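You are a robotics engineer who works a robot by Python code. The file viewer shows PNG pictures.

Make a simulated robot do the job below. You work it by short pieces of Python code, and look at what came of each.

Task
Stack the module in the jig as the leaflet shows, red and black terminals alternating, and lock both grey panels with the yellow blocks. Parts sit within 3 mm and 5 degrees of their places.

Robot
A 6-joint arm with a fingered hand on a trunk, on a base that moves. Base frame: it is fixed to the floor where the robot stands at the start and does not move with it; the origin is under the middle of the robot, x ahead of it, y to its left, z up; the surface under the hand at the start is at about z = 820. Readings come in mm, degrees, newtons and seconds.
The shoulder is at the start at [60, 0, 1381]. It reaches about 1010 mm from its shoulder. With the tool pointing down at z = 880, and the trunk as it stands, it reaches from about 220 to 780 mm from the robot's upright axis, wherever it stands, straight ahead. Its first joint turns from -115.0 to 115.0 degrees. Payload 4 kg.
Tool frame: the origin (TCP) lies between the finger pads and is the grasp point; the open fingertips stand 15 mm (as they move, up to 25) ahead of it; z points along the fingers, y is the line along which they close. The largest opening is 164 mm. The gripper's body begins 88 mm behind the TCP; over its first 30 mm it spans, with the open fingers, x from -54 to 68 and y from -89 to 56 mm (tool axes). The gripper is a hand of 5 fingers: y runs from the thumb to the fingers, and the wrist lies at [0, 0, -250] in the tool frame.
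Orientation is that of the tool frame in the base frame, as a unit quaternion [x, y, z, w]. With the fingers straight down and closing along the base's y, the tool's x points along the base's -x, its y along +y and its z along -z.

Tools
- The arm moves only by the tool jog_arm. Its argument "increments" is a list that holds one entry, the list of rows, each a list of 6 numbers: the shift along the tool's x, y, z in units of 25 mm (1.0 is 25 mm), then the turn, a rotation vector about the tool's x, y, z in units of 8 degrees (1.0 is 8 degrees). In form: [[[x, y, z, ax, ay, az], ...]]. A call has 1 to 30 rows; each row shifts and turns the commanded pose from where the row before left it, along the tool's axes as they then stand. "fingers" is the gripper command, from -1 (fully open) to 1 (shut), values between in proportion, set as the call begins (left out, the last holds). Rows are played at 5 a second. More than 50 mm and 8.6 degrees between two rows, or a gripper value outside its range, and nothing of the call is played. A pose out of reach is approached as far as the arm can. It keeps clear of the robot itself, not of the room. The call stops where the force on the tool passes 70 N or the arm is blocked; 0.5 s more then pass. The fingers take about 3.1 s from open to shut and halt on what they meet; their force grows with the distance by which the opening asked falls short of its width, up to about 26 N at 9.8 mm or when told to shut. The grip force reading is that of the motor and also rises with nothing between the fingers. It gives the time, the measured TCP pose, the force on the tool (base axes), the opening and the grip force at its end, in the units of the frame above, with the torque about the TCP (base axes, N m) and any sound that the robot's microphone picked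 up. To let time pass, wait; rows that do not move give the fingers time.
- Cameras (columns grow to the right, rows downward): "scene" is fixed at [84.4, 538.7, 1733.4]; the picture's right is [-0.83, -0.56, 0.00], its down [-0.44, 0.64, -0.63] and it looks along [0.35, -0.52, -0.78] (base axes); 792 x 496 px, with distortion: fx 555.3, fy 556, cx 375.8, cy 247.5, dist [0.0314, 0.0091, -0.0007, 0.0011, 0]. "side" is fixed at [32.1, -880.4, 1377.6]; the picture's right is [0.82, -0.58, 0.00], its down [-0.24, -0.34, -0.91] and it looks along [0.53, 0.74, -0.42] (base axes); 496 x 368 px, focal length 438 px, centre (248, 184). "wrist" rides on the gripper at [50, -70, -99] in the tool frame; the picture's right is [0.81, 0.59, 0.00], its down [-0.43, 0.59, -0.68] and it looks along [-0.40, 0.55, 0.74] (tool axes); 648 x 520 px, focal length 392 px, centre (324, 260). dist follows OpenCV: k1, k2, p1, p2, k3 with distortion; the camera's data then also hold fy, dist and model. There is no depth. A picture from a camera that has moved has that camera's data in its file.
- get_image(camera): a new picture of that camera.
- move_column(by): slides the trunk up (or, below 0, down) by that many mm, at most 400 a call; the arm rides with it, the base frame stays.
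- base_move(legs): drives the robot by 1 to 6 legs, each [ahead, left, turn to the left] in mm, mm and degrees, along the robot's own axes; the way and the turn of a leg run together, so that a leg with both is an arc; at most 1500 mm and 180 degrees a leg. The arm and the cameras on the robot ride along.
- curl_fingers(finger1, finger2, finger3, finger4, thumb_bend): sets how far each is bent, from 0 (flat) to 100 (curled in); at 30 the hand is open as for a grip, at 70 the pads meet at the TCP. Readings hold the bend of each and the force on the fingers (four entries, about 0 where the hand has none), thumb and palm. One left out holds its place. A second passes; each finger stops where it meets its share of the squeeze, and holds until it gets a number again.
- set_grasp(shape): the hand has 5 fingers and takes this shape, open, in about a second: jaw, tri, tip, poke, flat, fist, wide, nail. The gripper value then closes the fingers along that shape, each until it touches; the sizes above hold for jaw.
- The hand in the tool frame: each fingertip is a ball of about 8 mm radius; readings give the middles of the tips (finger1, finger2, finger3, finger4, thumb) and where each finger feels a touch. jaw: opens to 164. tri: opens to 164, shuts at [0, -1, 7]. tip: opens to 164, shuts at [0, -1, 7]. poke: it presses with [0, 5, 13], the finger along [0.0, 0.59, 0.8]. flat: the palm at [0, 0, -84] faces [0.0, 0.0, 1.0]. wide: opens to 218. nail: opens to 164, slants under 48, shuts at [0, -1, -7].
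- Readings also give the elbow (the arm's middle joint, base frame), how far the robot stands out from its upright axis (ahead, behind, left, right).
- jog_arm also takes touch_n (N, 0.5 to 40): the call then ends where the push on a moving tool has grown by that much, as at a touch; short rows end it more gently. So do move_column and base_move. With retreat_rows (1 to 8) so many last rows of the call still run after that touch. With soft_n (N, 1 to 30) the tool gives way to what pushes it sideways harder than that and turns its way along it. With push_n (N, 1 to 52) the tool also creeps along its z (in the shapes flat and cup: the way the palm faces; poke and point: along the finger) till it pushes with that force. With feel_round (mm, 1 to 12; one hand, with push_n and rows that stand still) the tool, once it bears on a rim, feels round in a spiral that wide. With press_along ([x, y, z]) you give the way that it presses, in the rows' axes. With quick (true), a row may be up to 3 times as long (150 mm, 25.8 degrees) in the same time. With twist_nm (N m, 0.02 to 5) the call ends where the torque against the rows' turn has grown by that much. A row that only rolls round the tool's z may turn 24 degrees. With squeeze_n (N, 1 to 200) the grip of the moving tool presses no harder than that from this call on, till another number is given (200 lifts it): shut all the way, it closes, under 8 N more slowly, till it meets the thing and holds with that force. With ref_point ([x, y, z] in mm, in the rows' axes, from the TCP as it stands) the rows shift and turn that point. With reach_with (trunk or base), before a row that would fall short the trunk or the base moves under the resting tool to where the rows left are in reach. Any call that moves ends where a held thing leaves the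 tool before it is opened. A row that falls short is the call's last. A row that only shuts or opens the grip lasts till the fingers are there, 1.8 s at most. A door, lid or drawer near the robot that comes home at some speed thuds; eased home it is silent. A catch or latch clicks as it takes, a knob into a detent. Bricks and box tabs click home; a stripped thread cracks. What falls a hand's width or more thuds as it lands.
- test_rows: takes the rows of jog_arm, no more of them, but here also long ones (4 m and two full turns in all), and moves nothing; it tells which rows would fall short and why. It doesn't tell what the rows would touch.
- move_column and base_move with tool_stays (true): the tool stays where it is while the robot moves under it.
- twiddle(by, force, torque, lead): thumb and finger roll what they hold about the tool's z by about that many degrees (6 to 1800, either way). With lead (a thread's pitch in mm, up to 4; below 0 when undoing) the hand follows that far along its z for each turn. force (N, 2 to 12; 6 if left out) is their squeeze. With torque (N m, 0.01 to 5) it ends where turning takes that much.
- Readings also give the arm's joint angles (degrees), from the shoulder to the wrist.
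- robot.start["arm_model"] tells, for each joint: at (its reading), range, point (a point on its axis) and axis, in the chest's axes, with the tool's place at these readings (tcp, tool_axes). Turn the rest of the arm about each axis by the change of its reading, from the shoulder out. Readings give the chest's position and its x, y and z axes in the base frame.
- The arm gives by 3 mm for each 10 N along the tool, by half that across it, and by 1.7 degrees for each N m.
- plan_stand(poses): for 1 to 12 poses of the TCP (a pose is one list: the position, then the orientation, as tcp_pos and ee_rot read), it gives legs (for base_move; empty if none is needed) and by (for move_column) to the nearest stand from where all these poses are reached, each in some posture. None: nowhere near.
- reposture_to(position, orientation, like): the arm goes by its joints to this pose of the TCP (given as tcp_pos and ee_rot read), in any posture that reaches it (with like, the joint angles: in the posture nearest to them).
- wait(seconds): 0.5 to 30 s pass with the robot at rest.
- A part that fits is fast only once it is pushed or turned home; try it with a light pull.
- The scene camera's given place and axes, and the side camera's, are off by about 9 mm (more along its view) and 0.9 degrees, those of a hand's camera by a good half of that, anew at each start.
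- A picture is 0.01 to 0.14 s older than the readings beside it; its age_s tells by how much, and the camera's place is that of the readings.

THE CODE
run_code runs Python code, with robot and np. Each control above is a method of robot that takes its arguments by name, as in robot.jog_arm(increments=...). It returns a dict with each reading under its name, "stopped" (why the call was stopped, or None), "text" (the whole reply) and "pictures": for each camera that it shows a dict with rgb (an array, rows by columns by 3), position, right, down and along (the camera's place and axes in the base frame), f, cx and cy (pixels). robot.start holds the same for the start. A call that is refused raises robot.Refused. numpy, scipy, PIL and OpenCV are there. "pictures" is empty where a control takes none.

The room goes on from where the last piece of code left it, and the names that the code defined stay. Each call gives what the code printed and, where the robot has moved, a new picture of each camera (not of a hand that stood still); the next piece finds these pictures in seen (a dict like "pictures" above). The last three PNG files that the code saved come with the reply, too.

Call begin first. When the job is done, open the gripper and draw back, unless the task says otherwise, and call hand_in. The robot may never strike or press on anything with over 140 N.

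Request:
begin()

```text
The code runs in /workdir/runs/start0.
clock: 0.0
tcp_pos: [348.9, -344.5, 1175.3]
ee_rot: [0.001, 1.0, -0.001, 0.0]
force: [-0.6, -0.4, -1.2]
torque: [0.01, 0.01, 0.0]
width: 163.9
gripper_force: 0.1
shape: jaw
bend: [30.0, 30.0, 30.0, 30.0, 30.0]
finger forces: [0.1, 0.0, 0.0, 0.0, 0.0, 0.1]
fingertips: [[85.2, -26.8, 7.5], [53.1, 72.9, 6.7], [-53.3, 72.4, 7.2], [-85.2, -27.9, 6.8], [-0.6, -89.9, 6.9]]
joint angles: [50.1, 18.8, 0.0, 119.6, 0.0, 41.6, -140.1]
elbow: [159.6, -114.1, 1704.3]
trunk travel left (down, up): [-909.0, 81.0]
robot x, y, heading: [2.5, -1.0, 0.0]
stands out: [445.0, 308.0, 308.0, 443.0]
chest position: [1.0, 0.7, 1380.5]
chest axes: [[1.0, 0.0, -0.0007], [0.0, 1.0, 0.0004], [0.0007, -0.0004, 1.0]]
at 0 s; pictures: scene, wrist, side
```

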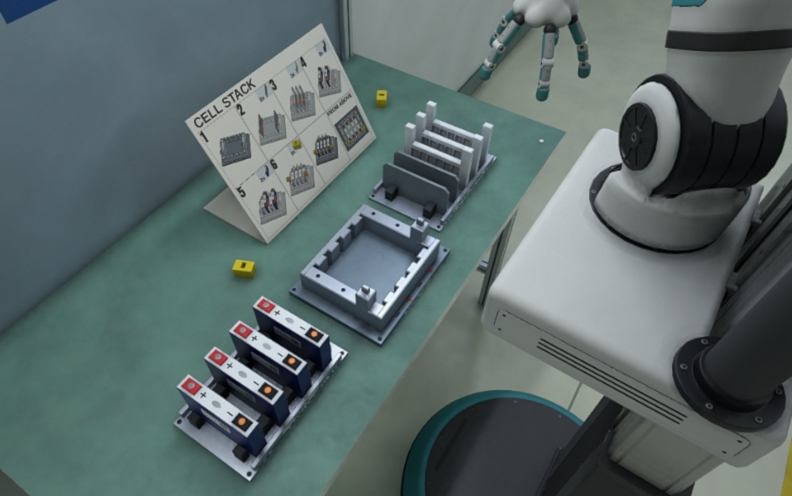

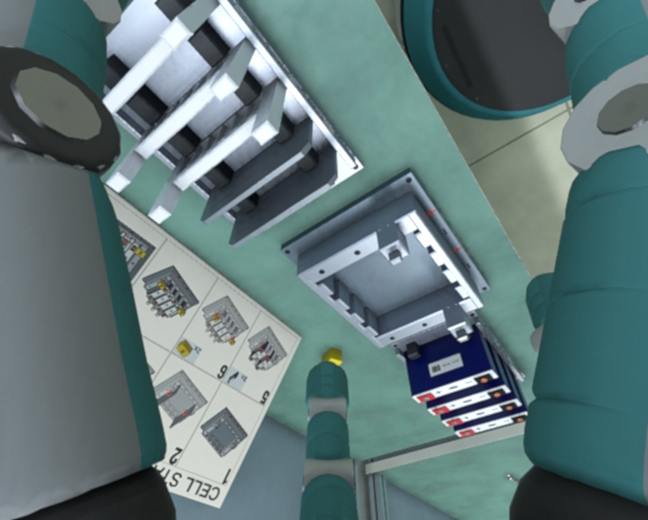

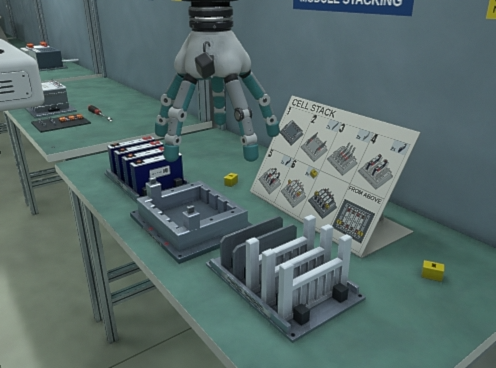

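```python
import numpy as np, cv2, time
from PIL import Image
from scipy.spatial.transform import Rotation as R
print(robot.start.keys())
print(robot.start['arm_model'])
for k,v in robot.start['pictures'].items():
    print(k,{a:b for a,b in v.items() if a!='rgb'})
def crop(p,box,s,name):
    im=Image.fromarray(p['rgb'] if isinstance(p,dict) else p).crop(box)
    im=im.resize((int(im.width*s),int(im.height*s)),Image.BICUBIC); im.save(name)
P0=robot.start['pictures']
crop(P0['scene'],(170,10,400,250),4,'a.png')
crop(P0['scene'],(270,80,520,350),4,'b.png')
crop(P0['side'],(90,80,460,350),3,'c.png')
```

```text
dict_keys(['stopped', 'text', 'clock', 'tcp_pos', 'ee_rot', 'force', 'torque', 'width', 'gripper_force', 'shape', 'bend', 'finger forces', 'fingertips', 'joint angles', 'elbow', 'trunk travel left (down, up)', 'robot x, y, heading', 'stands out', 'chest position', 'chest axes', 'pictures', 'arm_model'])
{'at': [50.09, 18.83, 0.0, 119.57, -0.01, 41.6, -140.09], 'range': [[-112.0, 112.0], [-18.0, 155.0], [0.0, 0.0], [2.0, 147.0], [-164.0, 164.0], [-81.0, 81.0], [-172.0, 172.0]], 'point': [[59.1, 0.5, -99.6], [59.1, 0.5, 0.4], [80.9, -25.6, 100.6], [155.5, -115.0, 321.8], [229.4, -203.2, 251.0], [346.6, -343.3, 45.6], [346.7, -343.4, -24.4]], 'axis': [[0.0007, -0.0004, -1.0], [0.7671, 0.6415, 0.0003], [0.0, 0.0, 0.0], [0.7671, 0.6415, 0.0003], [0.4265, -0.5096, -0.7473], [0.767, 0.6416, 0.0002], [0.0007, -0.0005, -1.0]], 'slides': [False, False, False, False, False, False, False], 'tcp': [346.8, -343.4, -204.4], 'tool_axes': [[-1.0, 0.0, -0.0007], [0.0, 1.0, -0.0005], [0.0007, -0.0005, -1.0]]}
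scene {'position': array([  84.4,  538.7, 1733.4]), 'right': array([-0.8264, -0.563 ,  0.    ]), 'down': array([-0.4388,  0.6441, -0.6266]), 'along': array([ 0.3528, -0.5178, -0.7794]), 'f': 555.3, 'cx': 375.8, 'cy': 247.5, 'fy': 556.0, 'dist': array([ 0.0314,  0.0091, -0.0007,  0.0011,  0.    ]), 'model': 'radial', 'age_s': 0.122}
wrist {'position': array([ 297.3, -413.6, 1274.3]), 'right': array([-0.8088,  0.588 ,  0.001 ]), 'down': array([0.4333, 0.595 , 0.6769]), 'along': array([ 0.3975,  0.5479, -0.7361]), 'f': 392.5, 'cx': 324.0, 'cy': 260.0, 'age_s': 0.121}
side {'position': array([  32.1, -880.4, 1377.6]), 'right': array([ 0.8151, -0.5794,  0.    ]), 'down': array([-0.2405, -0.3384, -0.9097]), 'along': array([ 0.5271,  0.7415, -0.4152]), 'f': 438.3, 'cx': 248.0, 'cy': 184.0, 'age_s': 0.11}
at 0 s; pictures: a.png, b.png, c.png
```

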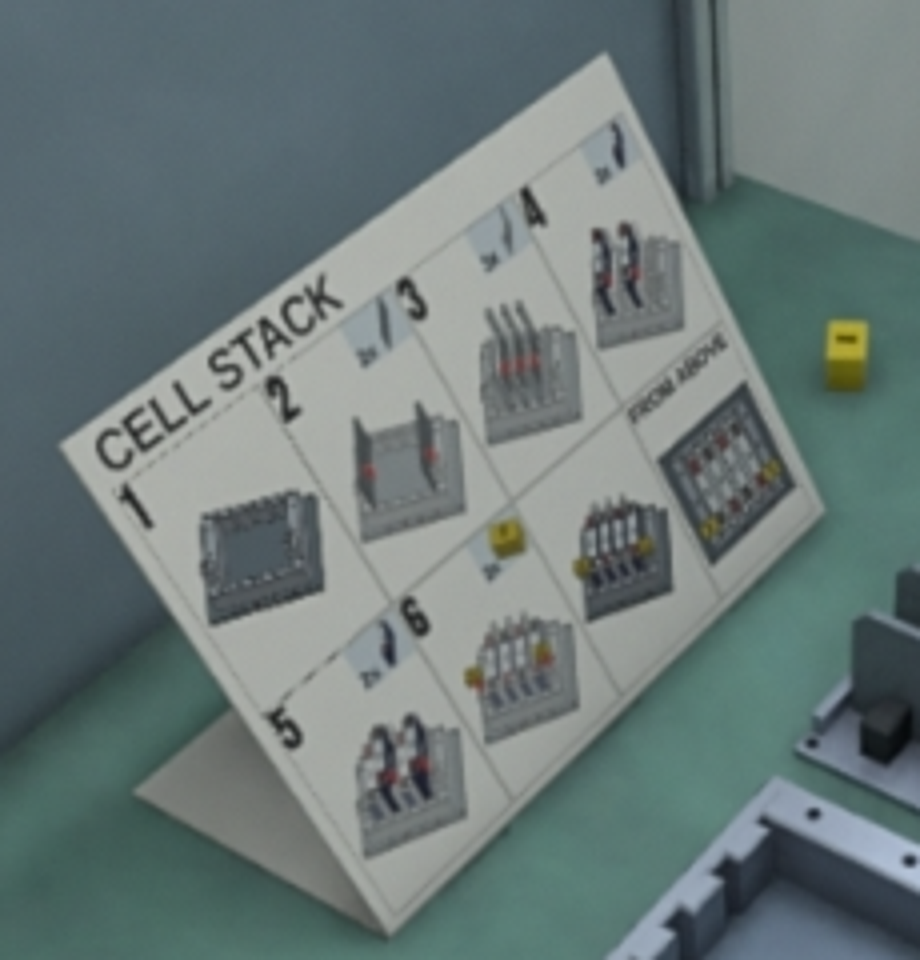

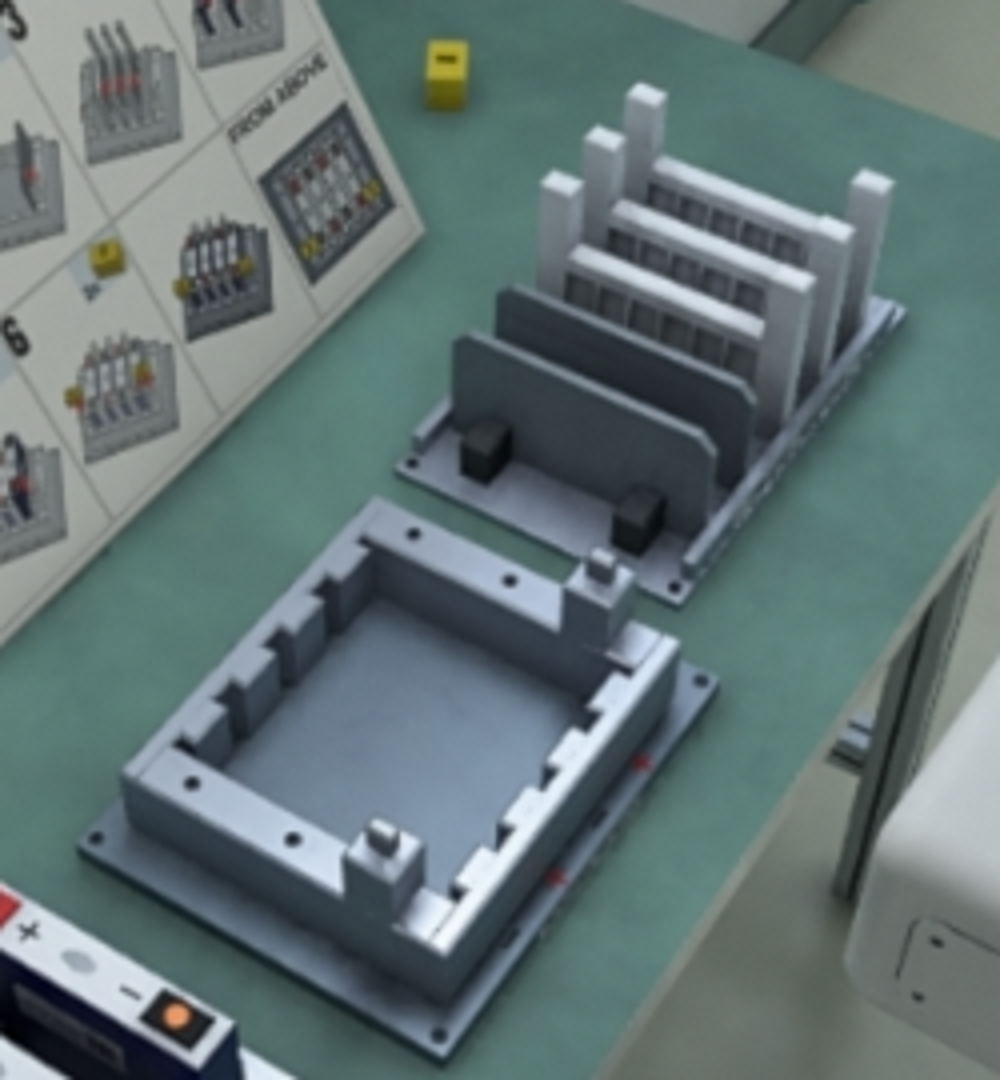

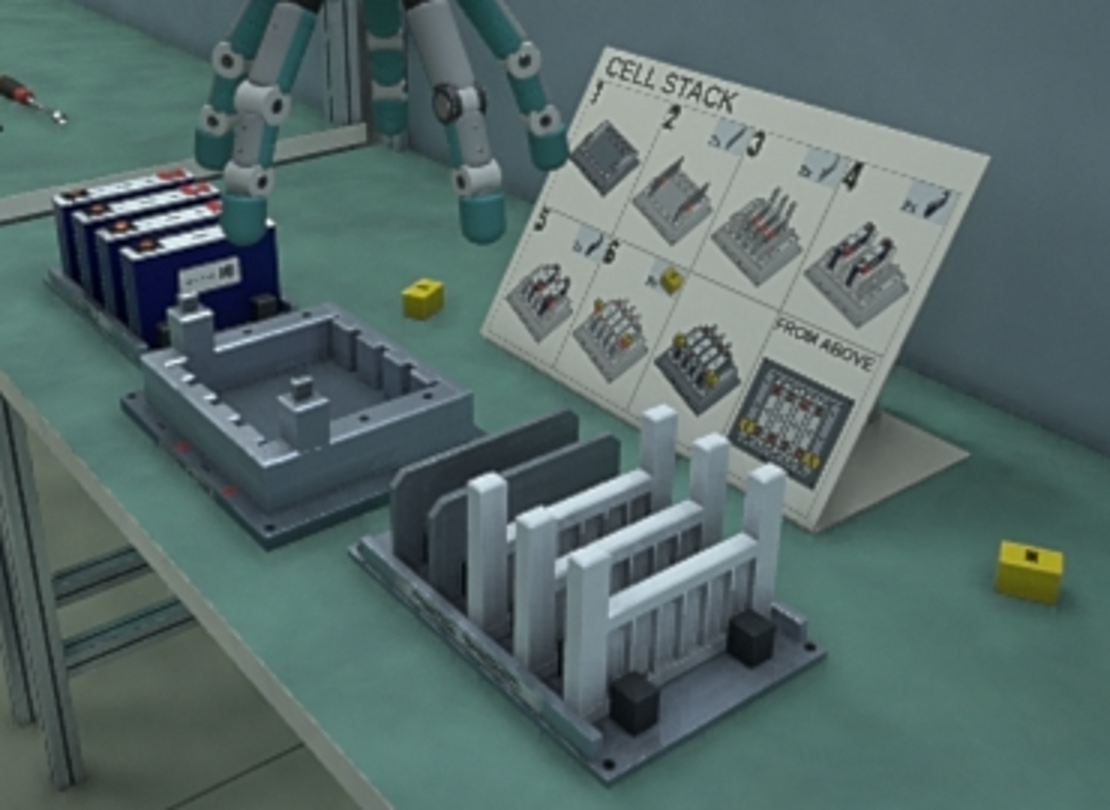

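```python
def ray(p,u,v):
    if 'dist' in p:
        K=np.array([[p['f'],0,p['cx']],[0,p.get('fy',p['f']),p['cy']],[0,0,1]])
        x,y=cv2.undistortPoints(np.array([[[u,v]]],float),K,np.array(p['dist'])).ravel()
    else:
        x=(u-p['cx'])/p['f']; y=(v-p['cy'])/p['f']
    d=x*np.array(p['right'])+y*np.array(p['down'])+np.array(p['along'])
    return np.array(p['position'],float),d/np.linalg.norm(d)
def onz(p,u,v,z):
    o,d=ray(p,u,v); return o+d*(z-o[2])/d[2]
def proj(p,X):
    X=np.atleast_2d(np.array(X,float))-p['position']
    c=np.stack([X@p['right'],X@p['down'],X@p['along']],1)
    x=c[:,0]/c[:,2]; y=c[:,1]/c[:,2]
    if 'dist' in p:
        k1,k2,p1,p2,k3=p['dist']; r2=x*x+y*y; f=1+k1*r2+k2*r2**2+k3*r2**3
        x,y=x*f+2*p1*x*y+p2*(r2+2*x*x), y*f+p1*(r2+2*y*y)+2*p2*x*y
    return np.stack([p['cx']+p['f']*x,p['cy']+p.get('fy',p['f'])*y],1)
def tri(obs):
    A=np.zeros((3,3));b=np.zeros(3)
    rs=[ray(*o) for o in obs]
    for o,d in rs:
        M=np.eye(3)-np.outer(d,d);A+=M;b+=M@o
    X=np.linalg.solve(A,b)
    return X,[float(np.linalg.norm(np.cross(X-o,d))) for o,d in rs]
np.set_printoptions(precision=1,suppress=True,linewidth=160)
S=P0['scene'];D=P0['side'];W=P0['wrist']
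for n,uv in dict(jigFL=(380,345),jigFR=(449,250),jigBL=(290,291),cellFL=(249,480),cellFR=(347,353),cellBL=(174,422),prFL=(440,231),prFR=(496,158),prBL=(369,197),y1=(244,270),y2=(382,100),leafL=(267,244),leafR=(376,138)).items():
    print(n,onz(S,*uv,825))
print('leaf TL',tri([(S,185,121),(D,291.5,95.5)]))
print('leaf TR',tri([(S,321.5,23),(D,420,132)]))
print('leaf BR',tri([(S,376,138),(D,362,256)]))
print('leaf BL',tri([(S,267,244),(D,250,191)]))
print('post L',tri([(S,365.5,287),(D,153,179)]))
print('post R',tri([(S,420.5,219),(D,190.5,207)]))
print('spacer top',tri([(S,487.5,125),(D,286,264)]))
print('spacer top',tri([(S,431.5,103),(D,346,236.5)]))
print('y1',tri([(S,244,265),(D,231,175)]))
print('y2',tri([(S,381.7,94.5),(D,433.7,265)]))
```

```text
jigFL [359.9 120.7 825. ]
jigFR [ 365.4 -145.4  825. ]
jigBL [573.6 121.5 825. ]
cellFL [397.2 431.9 825. ]
cellFR [400.4 168.1 825. ]
cellBL [563.8 433.  825. ]
prFL [ 407.2 -180.   825. ]
prFR [ 412.1 -455.   825. ]
prBL [ 590.8 -177.2  825. ]
y1 [683.8 134.3 825. ]
y2 [ 765.  -489.3  825. ]
leafL [690.5  56.6 825. ]
leafR [ 691.9 -353.7  825. ]
leaf TL (array([ 842.1,   53.9, 1084.9]), [7.093053548252231, 7.093053548252256])
leaf TR (array([ 846.1, -360.7, 1083.6]), [8.154669090846722, 8.154669090846742])
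leaf BR (array([ 702. , -361.1,  825.6]), [9.098453028607667, 9.098453028607699])
leaf BL (array([697.3,  54. , 826.7]), [6.803258848327435, 6.803258848327335])
post L (array([419.2,  85.1, 927.1]), [4.701718246680967, 4.7017182466809375])
post R (array([ 422.2, -106.4,  927.8]), [4.604084935142541, 4.604084935142508])
spacer top (array([ 437.9, -413.9,  944.9]), [4.8900130408696665, 4.890013040869515])
spacer top (array([ 581.8, -413.5,  946. ]), [6.701505296449439, 6.701505296449408])
y1 (array([683.4, 133.6, 852.1]), [7.713679993838282, 7.713679993838252])
y2 (array([ 770.2, -489.8,  848.5]), [7.656893726045754, 7.656893726045928])
at 0 s; pictures: none, as the robot has not moved
```

```python
R0=R.from_quat([0,1,0,0])
def Ryaw(psi,tilt=0,tiltx=0):
    # tilt about base y (negative -> fingers lean to +x), tiltx about base x
    return R.from_euler('x',tiltx,degrees=True)*R.from_euler('y',tilt,degrees=True)*R.from_euler('z',psi,degrees=True)*R0
last=robot.start
LOG=[]
def upd(r):
    global last
    last=r; return r
def pose(r=None):
    r=r or last
    return np.array(r['tcp_pos'],float),R.from_quat(r['ee_rot'])
def ypr(Rm):
    return (Rm*R0.inv()).as_euler('zyx',degrees=True)
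def show(r=None):
    r=r or last
    p,Rm=pose(r)
    print('t',r['clock'],'p',p,'yaw,ty,tx',np.round(ypr(Rm),2).tolist(),'F',r['force'],'T',r['torque'],'w',r['width'],'gf',r['gripper_force'],'stop',r['stopped'])
def mkrows(p0,Ra,p1,Rb,step=30,astep=7.0,n=None):
    rv=(Ra.inv()*Rb).as_rotvec()
    if n is None: n=int(max(1,np.ceil(np.linalg.norm(p1-p0)/step),np.ceil(np.degrees(np.linalg.norm(rv))/astep)))
    rows=[];Rc=Ra
    for i in range(n):
        d=Rc.inv().apply((p1-p0)/n)
        rows.append(list(d/25)+list(np.degrees(rv/n)/8))
        Rc=Rc*R.from_rotvec(rv/n)
    return [[float(x) for x in r] for r in rows]
def goto(p1,Rb=None,step=30,astep=7.0,quiet=False,**kw):
    p0,Ra=pose()
    if Rb is None: Rb=Ra
    rows=mkrows(p0,Ra,np.array(p1,float),Rb,step,astep)
    for i in range(0,len(rows),30):
        r=upd(robot.jog_arm(increments=[rows[i:i+30]],**kw))
        if r['stopped']: break
    if not quiet: show(r)
    return r
def test(p1,Rb):
    p0,Ra=pose()
    rows=mkrows(p0,Ra,np.array(p1,float),Rb,45,8)
    r=robot.test_rows(increments=[rows[:30]]); return r['text']
def snap(cam='wrist',name=None):
    r=robot.get_image(camera=cam)
    p=r['pictures'][cam]
    p=dict(p)
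    if 'tcp_pos' in r: p['tcp']=np.array(r['tcp_pos'],float); p['q']=np.array(r['ee_rot'],float)
    else: p['tcp']=np.array(last['tcp_pos'],float); p['q']=np.array(last['ee_rot'],float)
    if name: PIC[name]=p
    return p
PIC={}
print(test([600,-152,1080],Ryaw(-54,-15)))
r=goto([480,-200,1175],Ryaw(-54,0))
print(r['text'])
```

```text
every row is in reach
fingertips at the last pose, as now bent (base frame): [[530.0, -99.0, 1056.0], [627.0, -65.0, 1082.0], [687.0, -151.0, 1098.0], [627.0, -236.0, 1081.0], [530.0, -204.0, 1056.0]]
t 2.8 p [ 479.  -198.7 1176.5] yaw,ty,tx [-54.0, -0.05, 0.1] F [0.3, 0.0, -0.6] T [-0.01, -0.03, 0.03] w 163.9 gf 0.0 stop None
clock: 2.8
tcp_pos: [479.0, -198.7, 1176.5]
ee_rot: [0.454, 0.891, 0.001, 0.0]
force: [0.3, 0.0, -0.6]
torque: [-0.01, -0.03, 0.03]
width: 163.9
gripper_force: 0.0
shape: jaw
bend: [30.0, 30.0, 30.0, 30.0, 30.0]
finger forces: [0.0, 0.1, 0.0, 0.0, 0.0, 0.1]
fingertips: [[85.2, -26.8, 7.5], [53.1, 72.9, 6.7], [-53.3, 72.4, 7.2], [-85.2, -27.9, 6.8], [-0.6, -89.9, 6.9]]
joint angles: [25.6, 20.5, 0.0, 116.8, 0.1, 42.6, -61.8]
elbow: [204.9, -66.1, 1696.9]
joints allow a turn about the tool's z of: [230.0, -110.0]
trunk travel left (down, up): [-909.0, 81.0]
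robot x, y, heading: [2.5, -1.0, 0.0]
stands out: [578.0, 308.0, 308.0, 308.0]
chest position: [1.4, 0.7, 1380.5]
chest axes: [[1.0, 0.0, -0.001], [0.0, 1.0, -0.0001], [0.001, 0.0001, 1.0]]
at 3 s; pictures: scene, wrist, side
```

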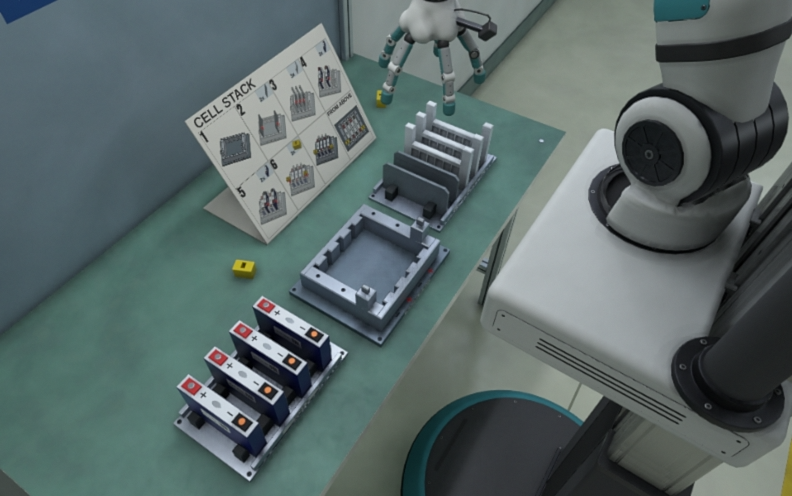

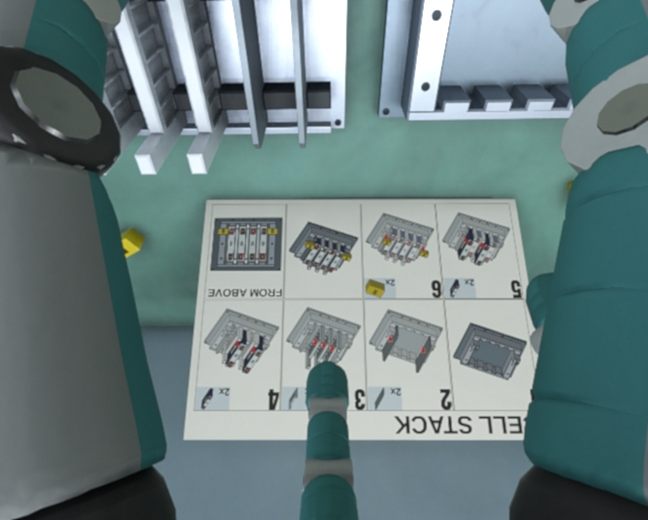

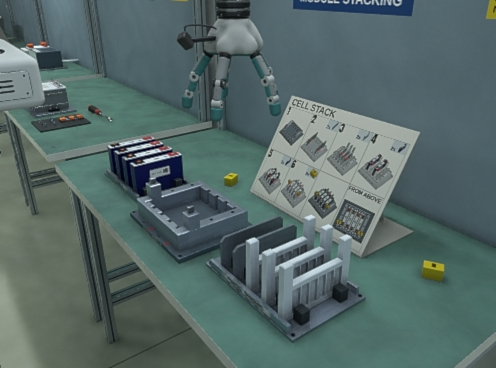

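```python
PIC['leaf0']=dict(seen['wrist']);PIC['leaf0']['tcp'],PIC['leaf0']['q']=np.array(last['tcp_pos']),np.array(last['ee_rot'])
r=goto([620,-250,1060],Ryaw(-54,-10))
p=snap('wrist','leaf1')
Image.fromarray(p['rgb'][::-1,::-1]).crop((100,0,560,520)).resize((1150,1300),Image.BICUBIC).save('a.png')
r=goto([620,-60,1060],Ryaw(-54,-10))
p=snap('wrist','leaf2')
Image.fromarray(p['rgb'][::-1,::-1]).crop((100,0,560,520)).resize((1150,1300),Image.BICUBIC).save('b.png')
```

```text
t 4.8 p [ 620.  -251.1 1059.6] yaw,ty,tx [-53.78, -9.9, 0.25] F [-0.3, -0.2, -0.4] T [0.0, 0.01, 0.01] w 163.9 gf 0.1 stop None
t 7.3 p [ 618.7  -58.7 1058.9] yaw,ty,tx [-53.97, -9.8, -0.23] F [0.2, 0.2, -0.2] T [0.01, -0.01, -0.01] w 163.9 gf 0.1 stop None
at 7 s; pictures: scene, wrist, side, a.png, b.png
```

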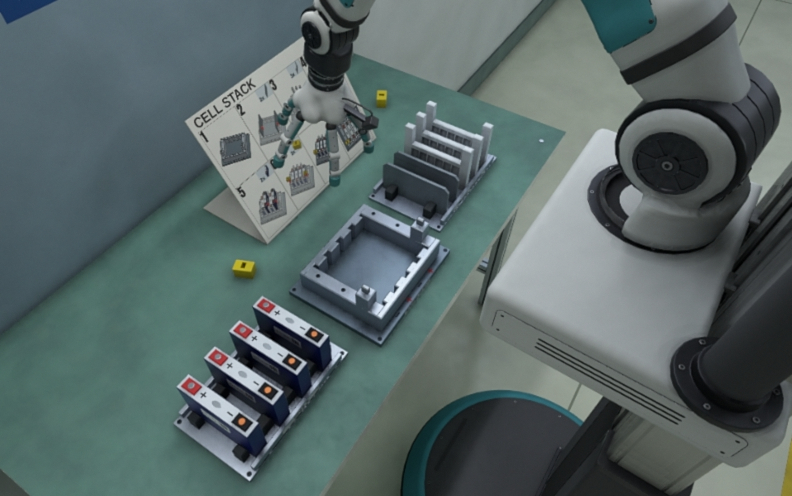

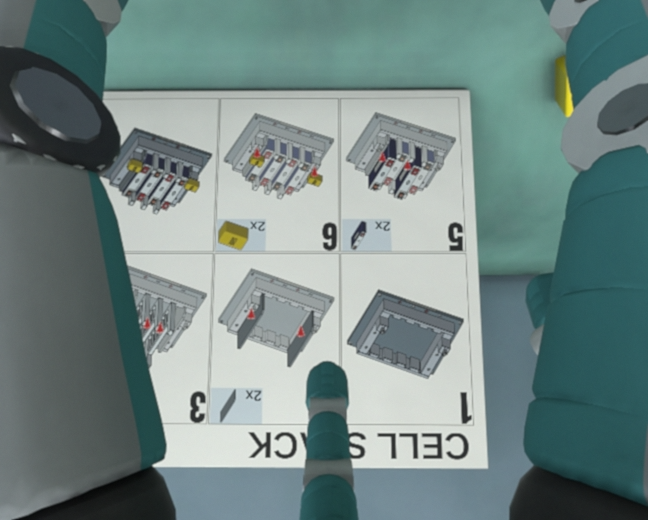

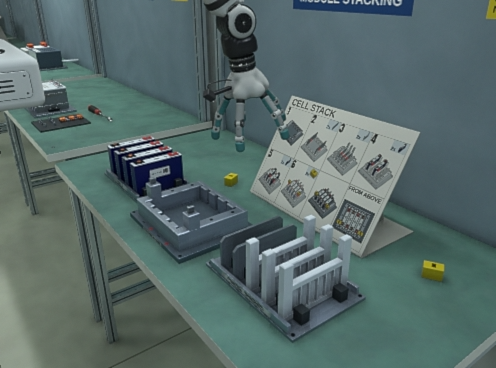

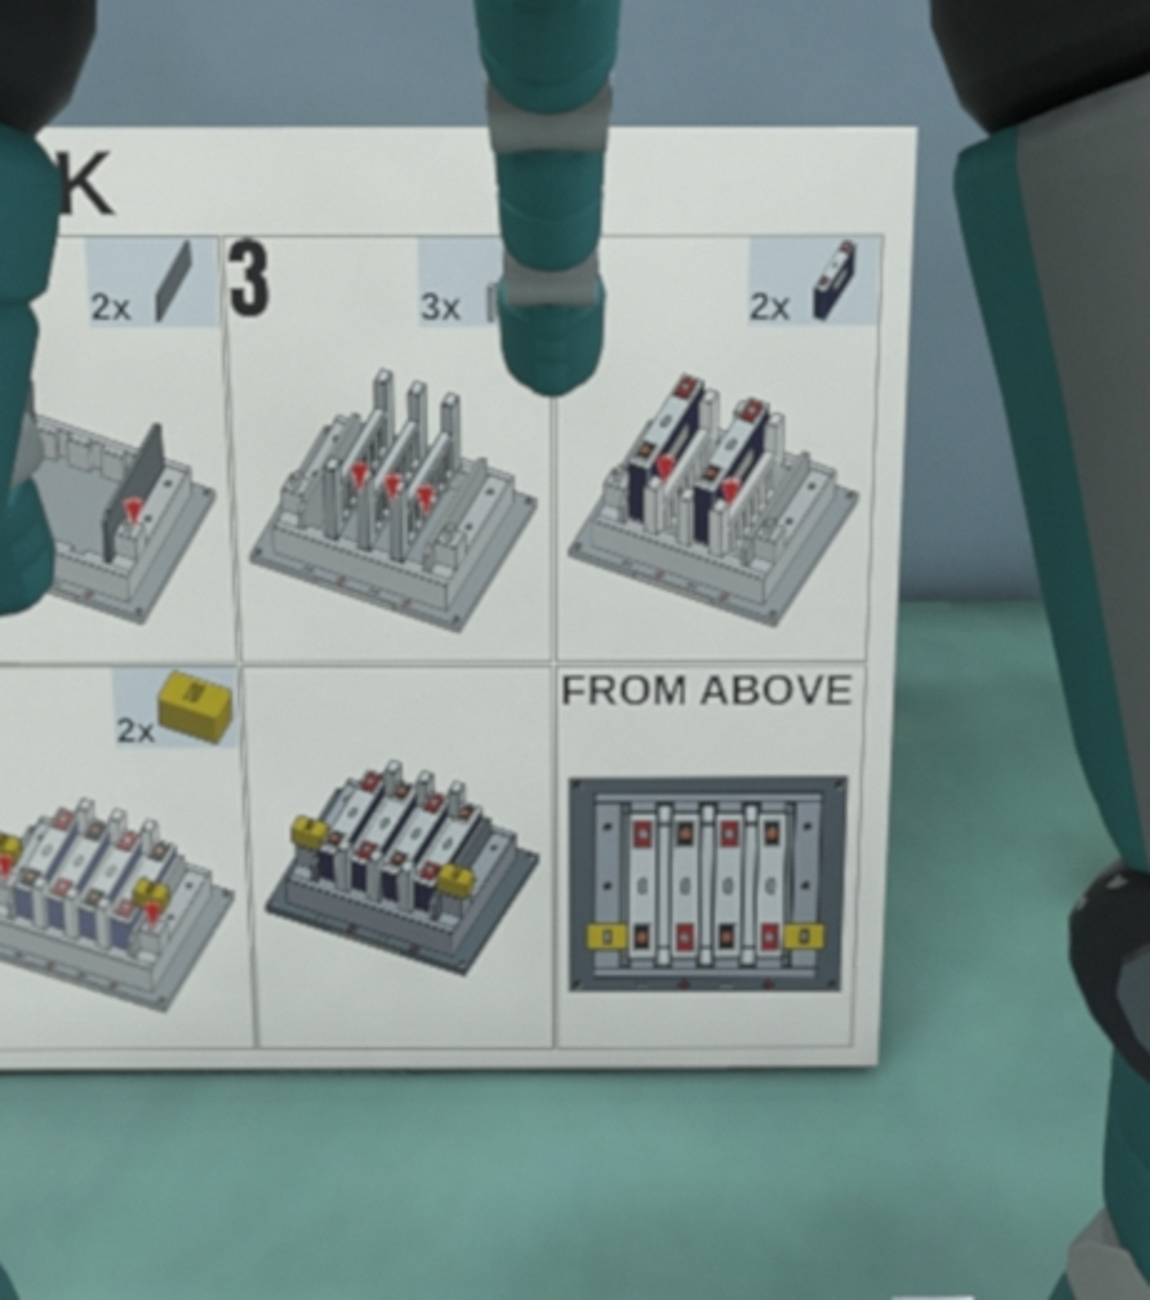

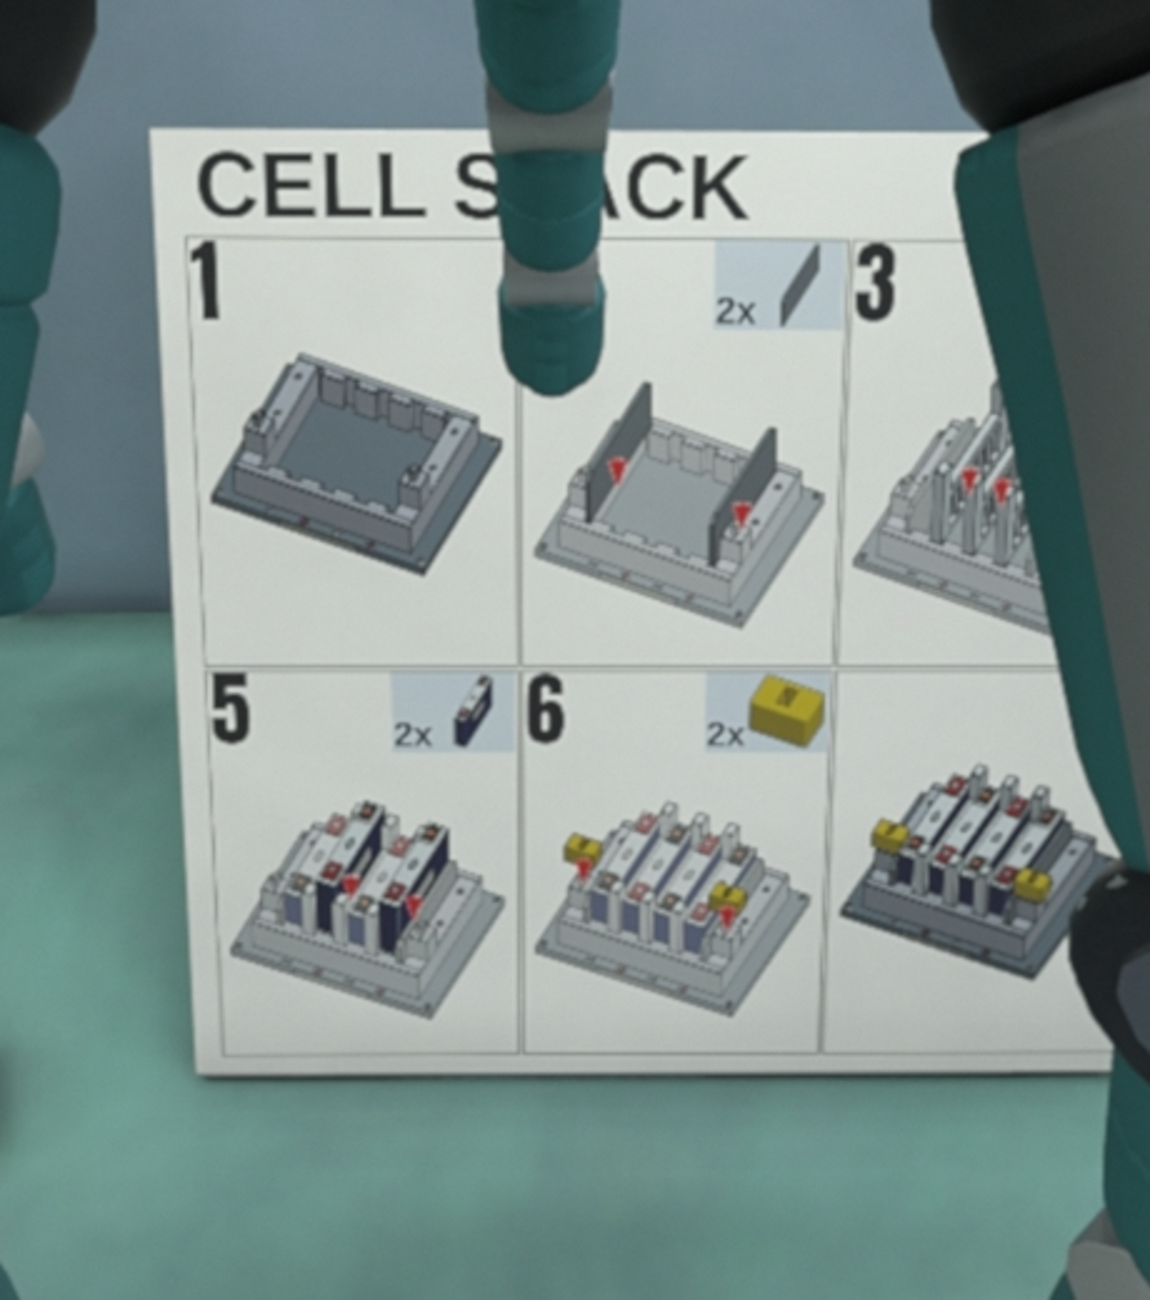

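```python
def campose_to_tcp(C,Rm):
    return np.array(C,float)-Rm.apply([50,-70,-99])
Rv=Ryaw(-54,25)
print(Rv.apply([-0.40,0.55,0.74]))
tg=campose_to_tcp([420,-12,1170],Rv); print(tg); print(test(tg,Rv))
r=goto(tg,Rv); print(r['joint angles'])
p=snap('wrist','jig1')
Image.fromarray(p['rgb'][::-1,::-1]).resize((1296,1040),Image.BICUBIC).save('a.png')
```

```text
[ 0.3 -0.  -1. ]
[ 456.1  -11.3 1043.9]
every row is in reach
fingertips at the last pose, as now bent (base frame): [[389.0, 41.0, 1068.0], [480.0, 74.0, 1025.0], [537.0, -12.0, 999.0], [479.0, -97.0, 1026.0], [388.0, -64.0, 1068.0]]
t 9.6 p [ 459.2  -13.1 1043.3] yaw,ty,tx [-54.05, 24.69, -0.11] F [-0.8, 1.0, -0.3] T [-0.01, 0.01, -0.01] w 163.9 gf 0.0 stop None
[1.4, 44.1, 0.0, 107.3, -0.8, 53.3, -36.8]
at 10 s; pictures: scene, wrist, side, a.png
```

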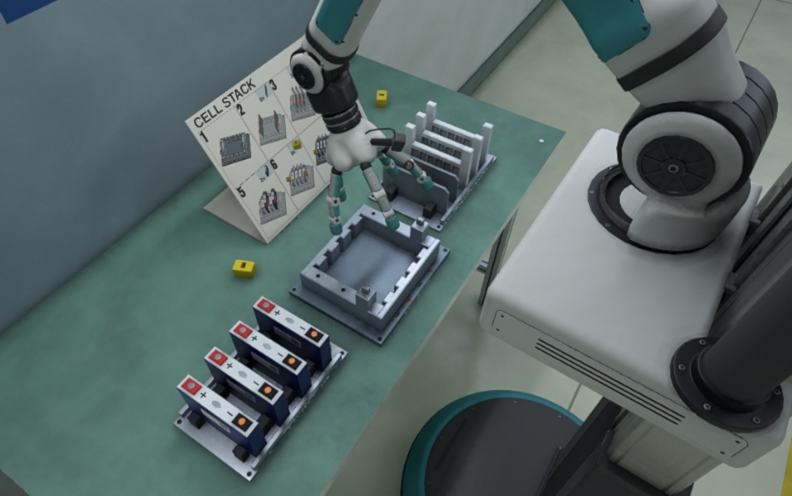

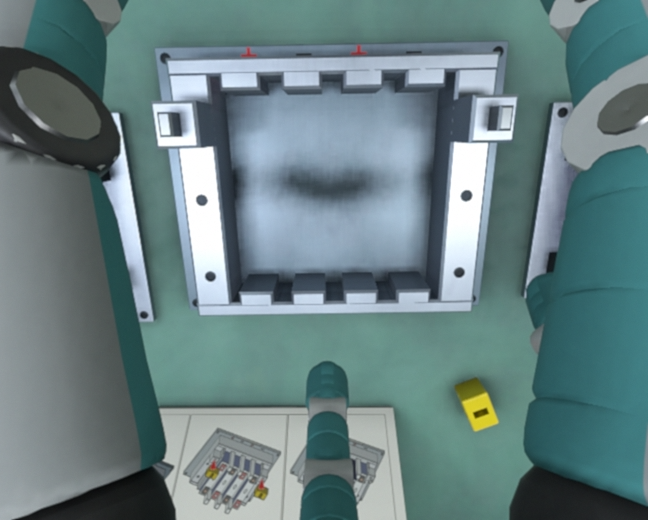

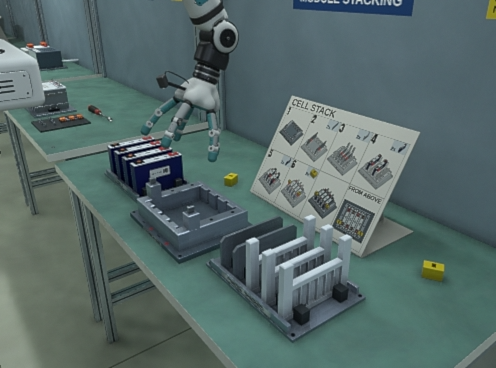

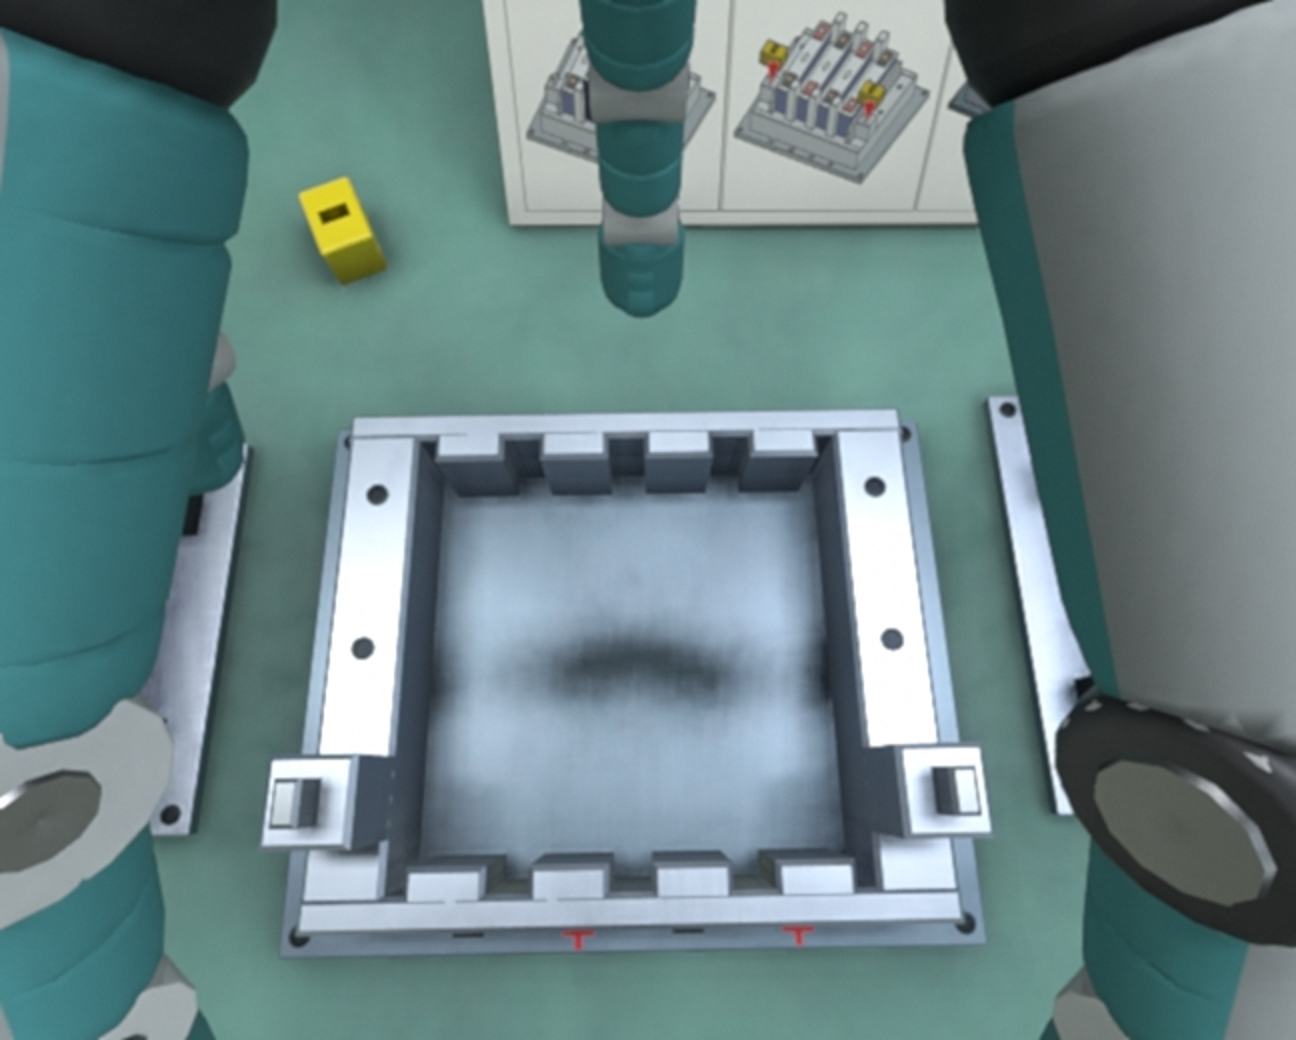

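```python
for i in range(3):
    r=upd(robot.jog_arm(increments=[[[0,0,0,0,0,0]]])); show(r)
for i in range(3):
    r=upd(robot.jog_arm(increments=[[[0,0,-0.2,0,0,0],[0,0,0.2,0,0,0]]])); show(r)
p=snap('wrist','jig1b'); print(p['position'],p['tcp'],PIC['jig1']['position'],PIC['jig1']['tcp'])
g=lambda p:cv2.cvtColor(p['rgb'],cv2.COLOR_RGB2GRAY).astype(np.float32)
print(cv2.phaseCorrelate(g(PIC['jig1'])[30:330,150:520].copy(),g(p)[30:330,150:520].copy()))
tg=campose_to_tcp([440,-300,1210],Rv)
r=goto(tg,Rv)
p=snap('wrist','pr1')
Image.fromarray(p['rgb'][::-1,::-1]).resize((1296,1040),Image.BICUBIC).save('a.png')
```

```text
t 9.9 p [ 459.2  -13.2 1043.3] yaw,ty,tx [-54.05, 24.69, -0.11] F [-0.4, -0.3, 0.6] T [-0.02, 0.02, 0.0] w 163.9 gf 0.1 stop None
t 10.2 p [ 459.2  -13.2 1043.3] yaw,ty,tx [-54.05, 24.69, -0.11] F [-0.3, -0.4, 0.9] T [-0.01, 0.02, 0.01] w 163.9 gf 0.1 stop None
t 10.5 p [ 459.2  -13.2 1043.3] yaw,ty,tx [-54.05, 24.69, -0.11] F [-0.2, 0.0, -0.5] T [0.02, 0.01, 0.0] w 163.9 gf 0.1 stop None
t 11.2 p [ 456.4  -11.8 1044.4] yaw,ty,tx [-54.05, 24.69, -0.11] F [-0.4, 0.1, 0.2] T [-0.03, -0.03, -0.02] w 163.9 gf 0.1 stop None
t 11.9 p [ 456.4  -11.6 1043.9] yaw,ty,tx [-54.05, 24.69, -0.11] F [0.3, 0.1, -0.1] T [0.0, 0.02, 0.01] w 163.9 gf 0.0 stop None
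t 12.6 p [ 456.7  -11.3 1044. ] yaw,ty,tx [-54.05, 24.69, -0.11] F [0.1, 0.0, -0.4] T [-0.01, 0.02, 0.0] w 163.9 gf 0.0 stop None
[ 423.3   -8.5 1169.8] [ 456.7  -11.3 1044. ] [ 420.7  -11.8 1170. ] [ 459.2  -13.1 1043.3]
((-0.671845419561464, -1.180967358646086), 0.910853008626302)
t 15.6 p [ 477.6 -298.9 1082. ] yaw,ty,tx [-54.0, 25.2, 0.14] F [0.6, -0.3, -0.7] T [0.0, 0.02, 0.0] w 163.9 gf 0.1 stop None
at 16 s; pictures: scene, wrist, side, a.png
```

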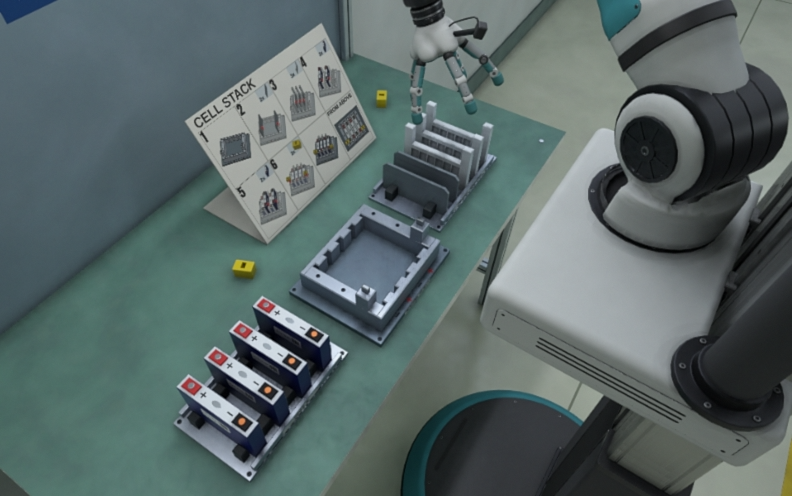

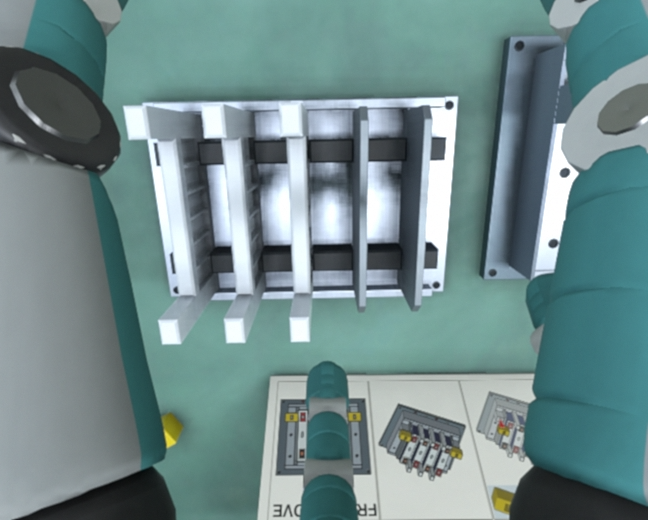

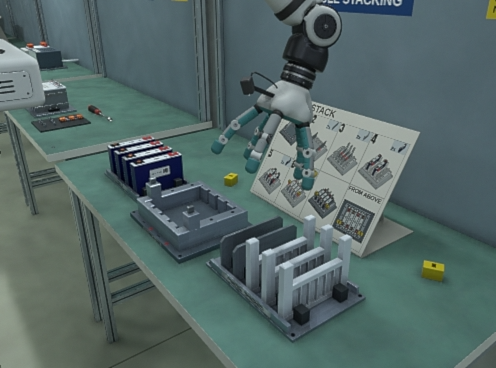

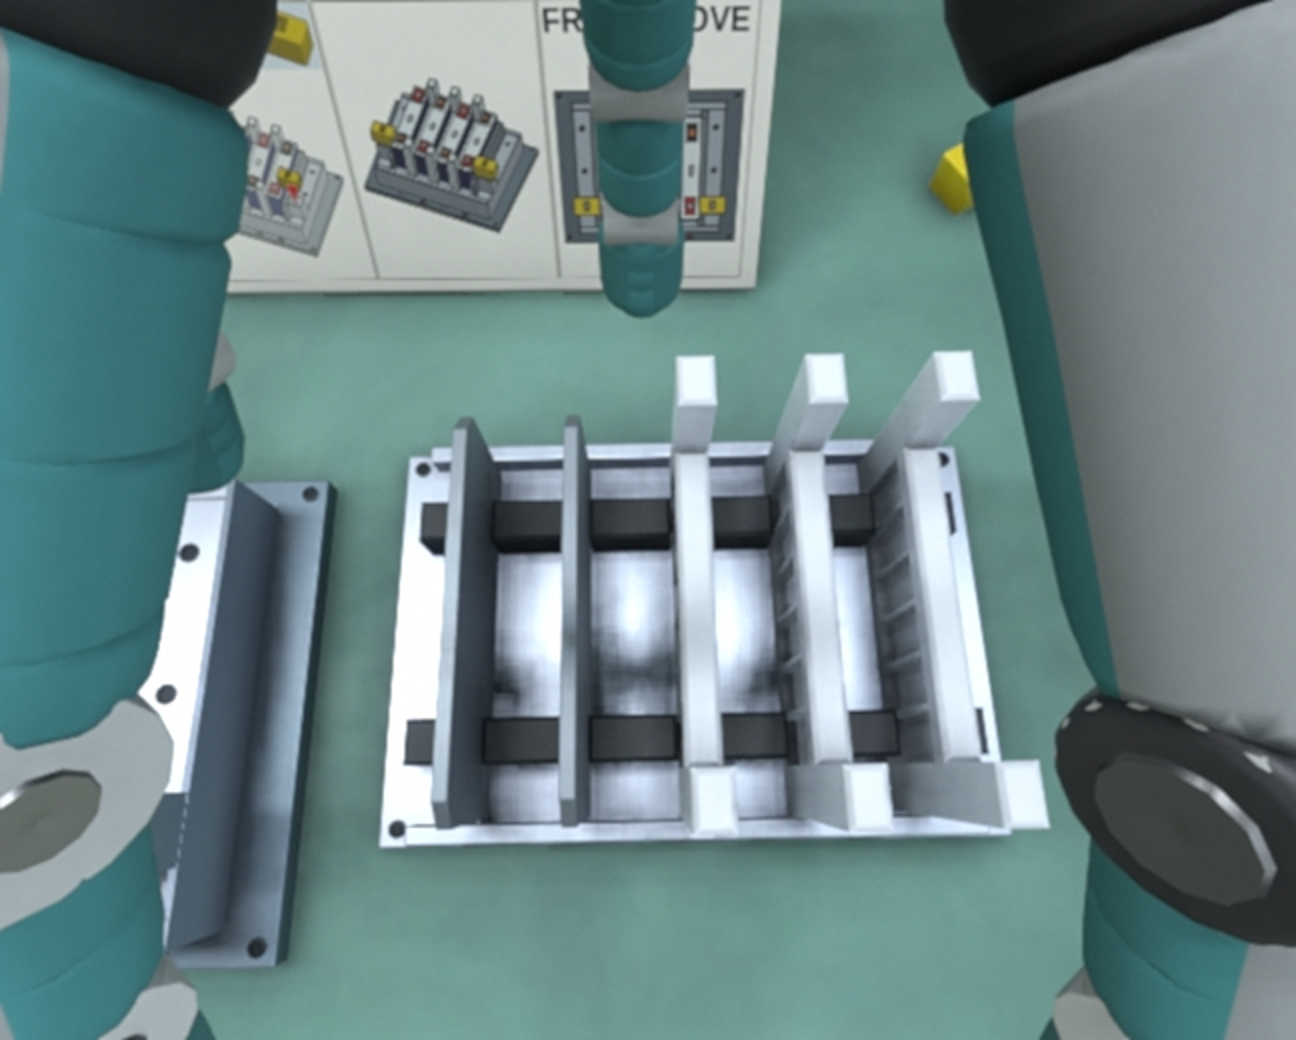

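```python
r=goto([480,-100,1130],Rv)
tg=campose_to_tcp([440,290,1210],Rv)
r=goto(tg+[0,0,20],Rv)
p=snap('wrist','cr1')
Image.fromarray(p['rgb'][::-1,::-1]).resize((1296,1040),Image.BICUBIC).save('a.png')
r=goto([480,100,1120],Ryaw(0))
Z=[0,0,0,0,0,0]
def grip(v,**kw):
    r=upd(robot.jog_arm(increments=[[Z]],fingers=v,**kw)); 
    return r
ims=[]
for sh in ['jaw','tri','tip']:
    r=upd(robot.set_grasp(shape=sh))
    for v in [-1,0,0.4,0.7,0.9]:
        r=grip(v); r=upd(robot.jog_arm(increments=[[Z]*2]))
        print(sh,v,r['width'],r['bend'],r['fingertips'])
        if v in(0.4,0.9):
            ims.append(snap('wrist')['rgb'])
Image.fromarray(np.vstack([np.hstack(ims[0::2]),np.hstack(ims[1::2])])).save('b.png')
```

```text
t 18.2 p [ 479.7 -100.2 1129.2] yaw,ty,tx [-54.08, 25.17, 0.27] F [-0.2, 0.6, 0.6] T [0.03, -0.04, 0.02] w 163.9 gf 0.1 stop None
t 21.5 p [ 476.3  290.8 1103.7] yaw,ty,tx [-54.22, 24.95, -0.07] F [-0.2, 0.1, 0.5] T [0.0, 0.01, 0.02] w 163.9 gf 0.0 stop None
t 23.8 p [ 479.   100.  1120.6] yaw,ty,tx [0.34, -0.23, 0.12] F [1.0, -0.6, 0.6] T [0.0, 0.03, 0.01] w 163.9 gf 0.0 stop None
jaw -1 163.9 [30.0, 30.0, 30.0, 30.0, 30.0] [[86.5, -27.6, 7.4], [53.1, 72.9, 6.7], [-53.3, 72.4, 7.2], [-86.0, -27.5, 6.5], [-0.6, -89.9, 6.9]]
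jaw 0 81.3 [50.0, 50.0, 50.0, 50.0, 50.0] [[45.7, -14.8, 6.8], [28.4, 39.5, 7.3], [-28.9, 38.7, 7.0], [-46.2, -14.6, 7.2], [0.0, -49.0, 6.8]]
jaw 0.4 49.0 [58.0, 58.0, 58.0, 58.0, 58.0] [[30.7, -10.1, 6.1], [18.8, 26.9, 7.5], [-19.0, 26.3, 7.0], [-31.8, -10.2, 5.6], [-0.2, -31.6, 6.1]]
jaw 0.7 23.9 [64.0, 64.0, 64.0, 64.0, 64.0] [[19.3, -5.8, 8.0], [12.4, 15.9, 7.5], [-10.4, 16.5, 6.8], [-19.4, -5.8, 7.3], [-0.2, -20.8, 6.9]]
jaw 0.9 7.9 [67.0, 68.0, 68.0, 67.0, 68.0] [[11.6, -4.2, 6.7], [6.7, 9.2, 7.5], [-7.5, 9.8, 6.8], [-11.4, -3.3, 7.6], [-0.1, -13.4, 8.0]]
tri -1 164.1 [0.0, 30.0, 30.0, 0.0, 30.0] [[112.1, -35.8, -11.5], [52.5, 72.8, 6.8], [-52.5, 72.1, 7.5], [-111.6, -36.0, -11.4], [0.2, -90.2, 7.9]]
tri 0 82.5 [0.0, 50.0, 50.0, 0.0, 50.0] [[113.4, -36.0, -10.5], [28.8, 40.0, 6.2], [-28.7, 39.4, 5.7], [-113.6, -36.2, -11.2], [-0.5, -49.4, 6.8]]
tri 0.4 49.1 [0.0, 58.0, 58.0, 0.0, 58.0] [[110.7, -36.9, -9.6], [19.4, 25.5, 6.4], [-19.7, 26.1, 5.4], [-113.5, -37.6, -10.9], [-0.5, -34.0, 6.7]]
tri 0.7 24.6 [0.0, 64.0, 64.0, 5.0, 64.0] [[113.2, -37.6, -10.6], [11.9, 16.1, 5.2], [-12.3, 17.1, 6.9], [-109.3, -35.8, -7.6], [-0.5, -19.2, 6.5]]
tri 0.9 8.2 [0.0, 68.0, 68.0, 0.0, 68.0] [[113.4, -36.9, -11.4], [6.6, 9.2, 6.7], [-8.1, 9.6, 6.8], [-109.6, -36.5, -8.1], [0.4, -11.3, 6.6]]
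tip -1 163.7 [0.0, 30.0, 30.0, 0.0, 30.0] [[113.4, -36.9, -11.4], [52.6, 73.2, 6.8], [-53.4, 72.8, 7.1], [-111.8, -35.8, -9.2], [-0.7, -90.6, 5.8]]
tip 0 82.3 [0.0, 50.0, 50.0, 0.0, 50.0] [[113.0, -36.9, -11.7], [28.8, 39.1, 7.4], [-29.4, 39.0, 6.2], [-113.3, -37.4, -11.3], [0.1, -48.4, 5.9]]
tip 0.4 48.5 [0.0, 58.0, 58.0, 0.0, 58.0] [[113.6, -36.6, -11.2], [19.0, 27.1, 5.6], [-18.0, 25.7, 5.6], [-111.3, -36.2, -8.2], [0.5, -31.9, 6.8]]
tip 0.7 23.7 [0.0, 64.0, 64.0, 9.0, 64.0] [[113.4, -37.0, -10.7], [10.4, 15.8, 6.6], [-12.6, 16.1, 6.0], [-108.5, -35.4, -5.8], [-0.2, -20.2, 6.9]]
tip 0.9 7.7 [0.0, 68.0, 68.0, 0.0, 68.0] [[111.9, -35.8, -9.3], [6.3, 9.1, 6.5], [-8.3, 10.2, 6.6], [-113.4, -37.4, -11.1], [0.6, -11.5, 7.7]]
at 56 s; pictures: scene, wrist, side, a.png, b.png
```

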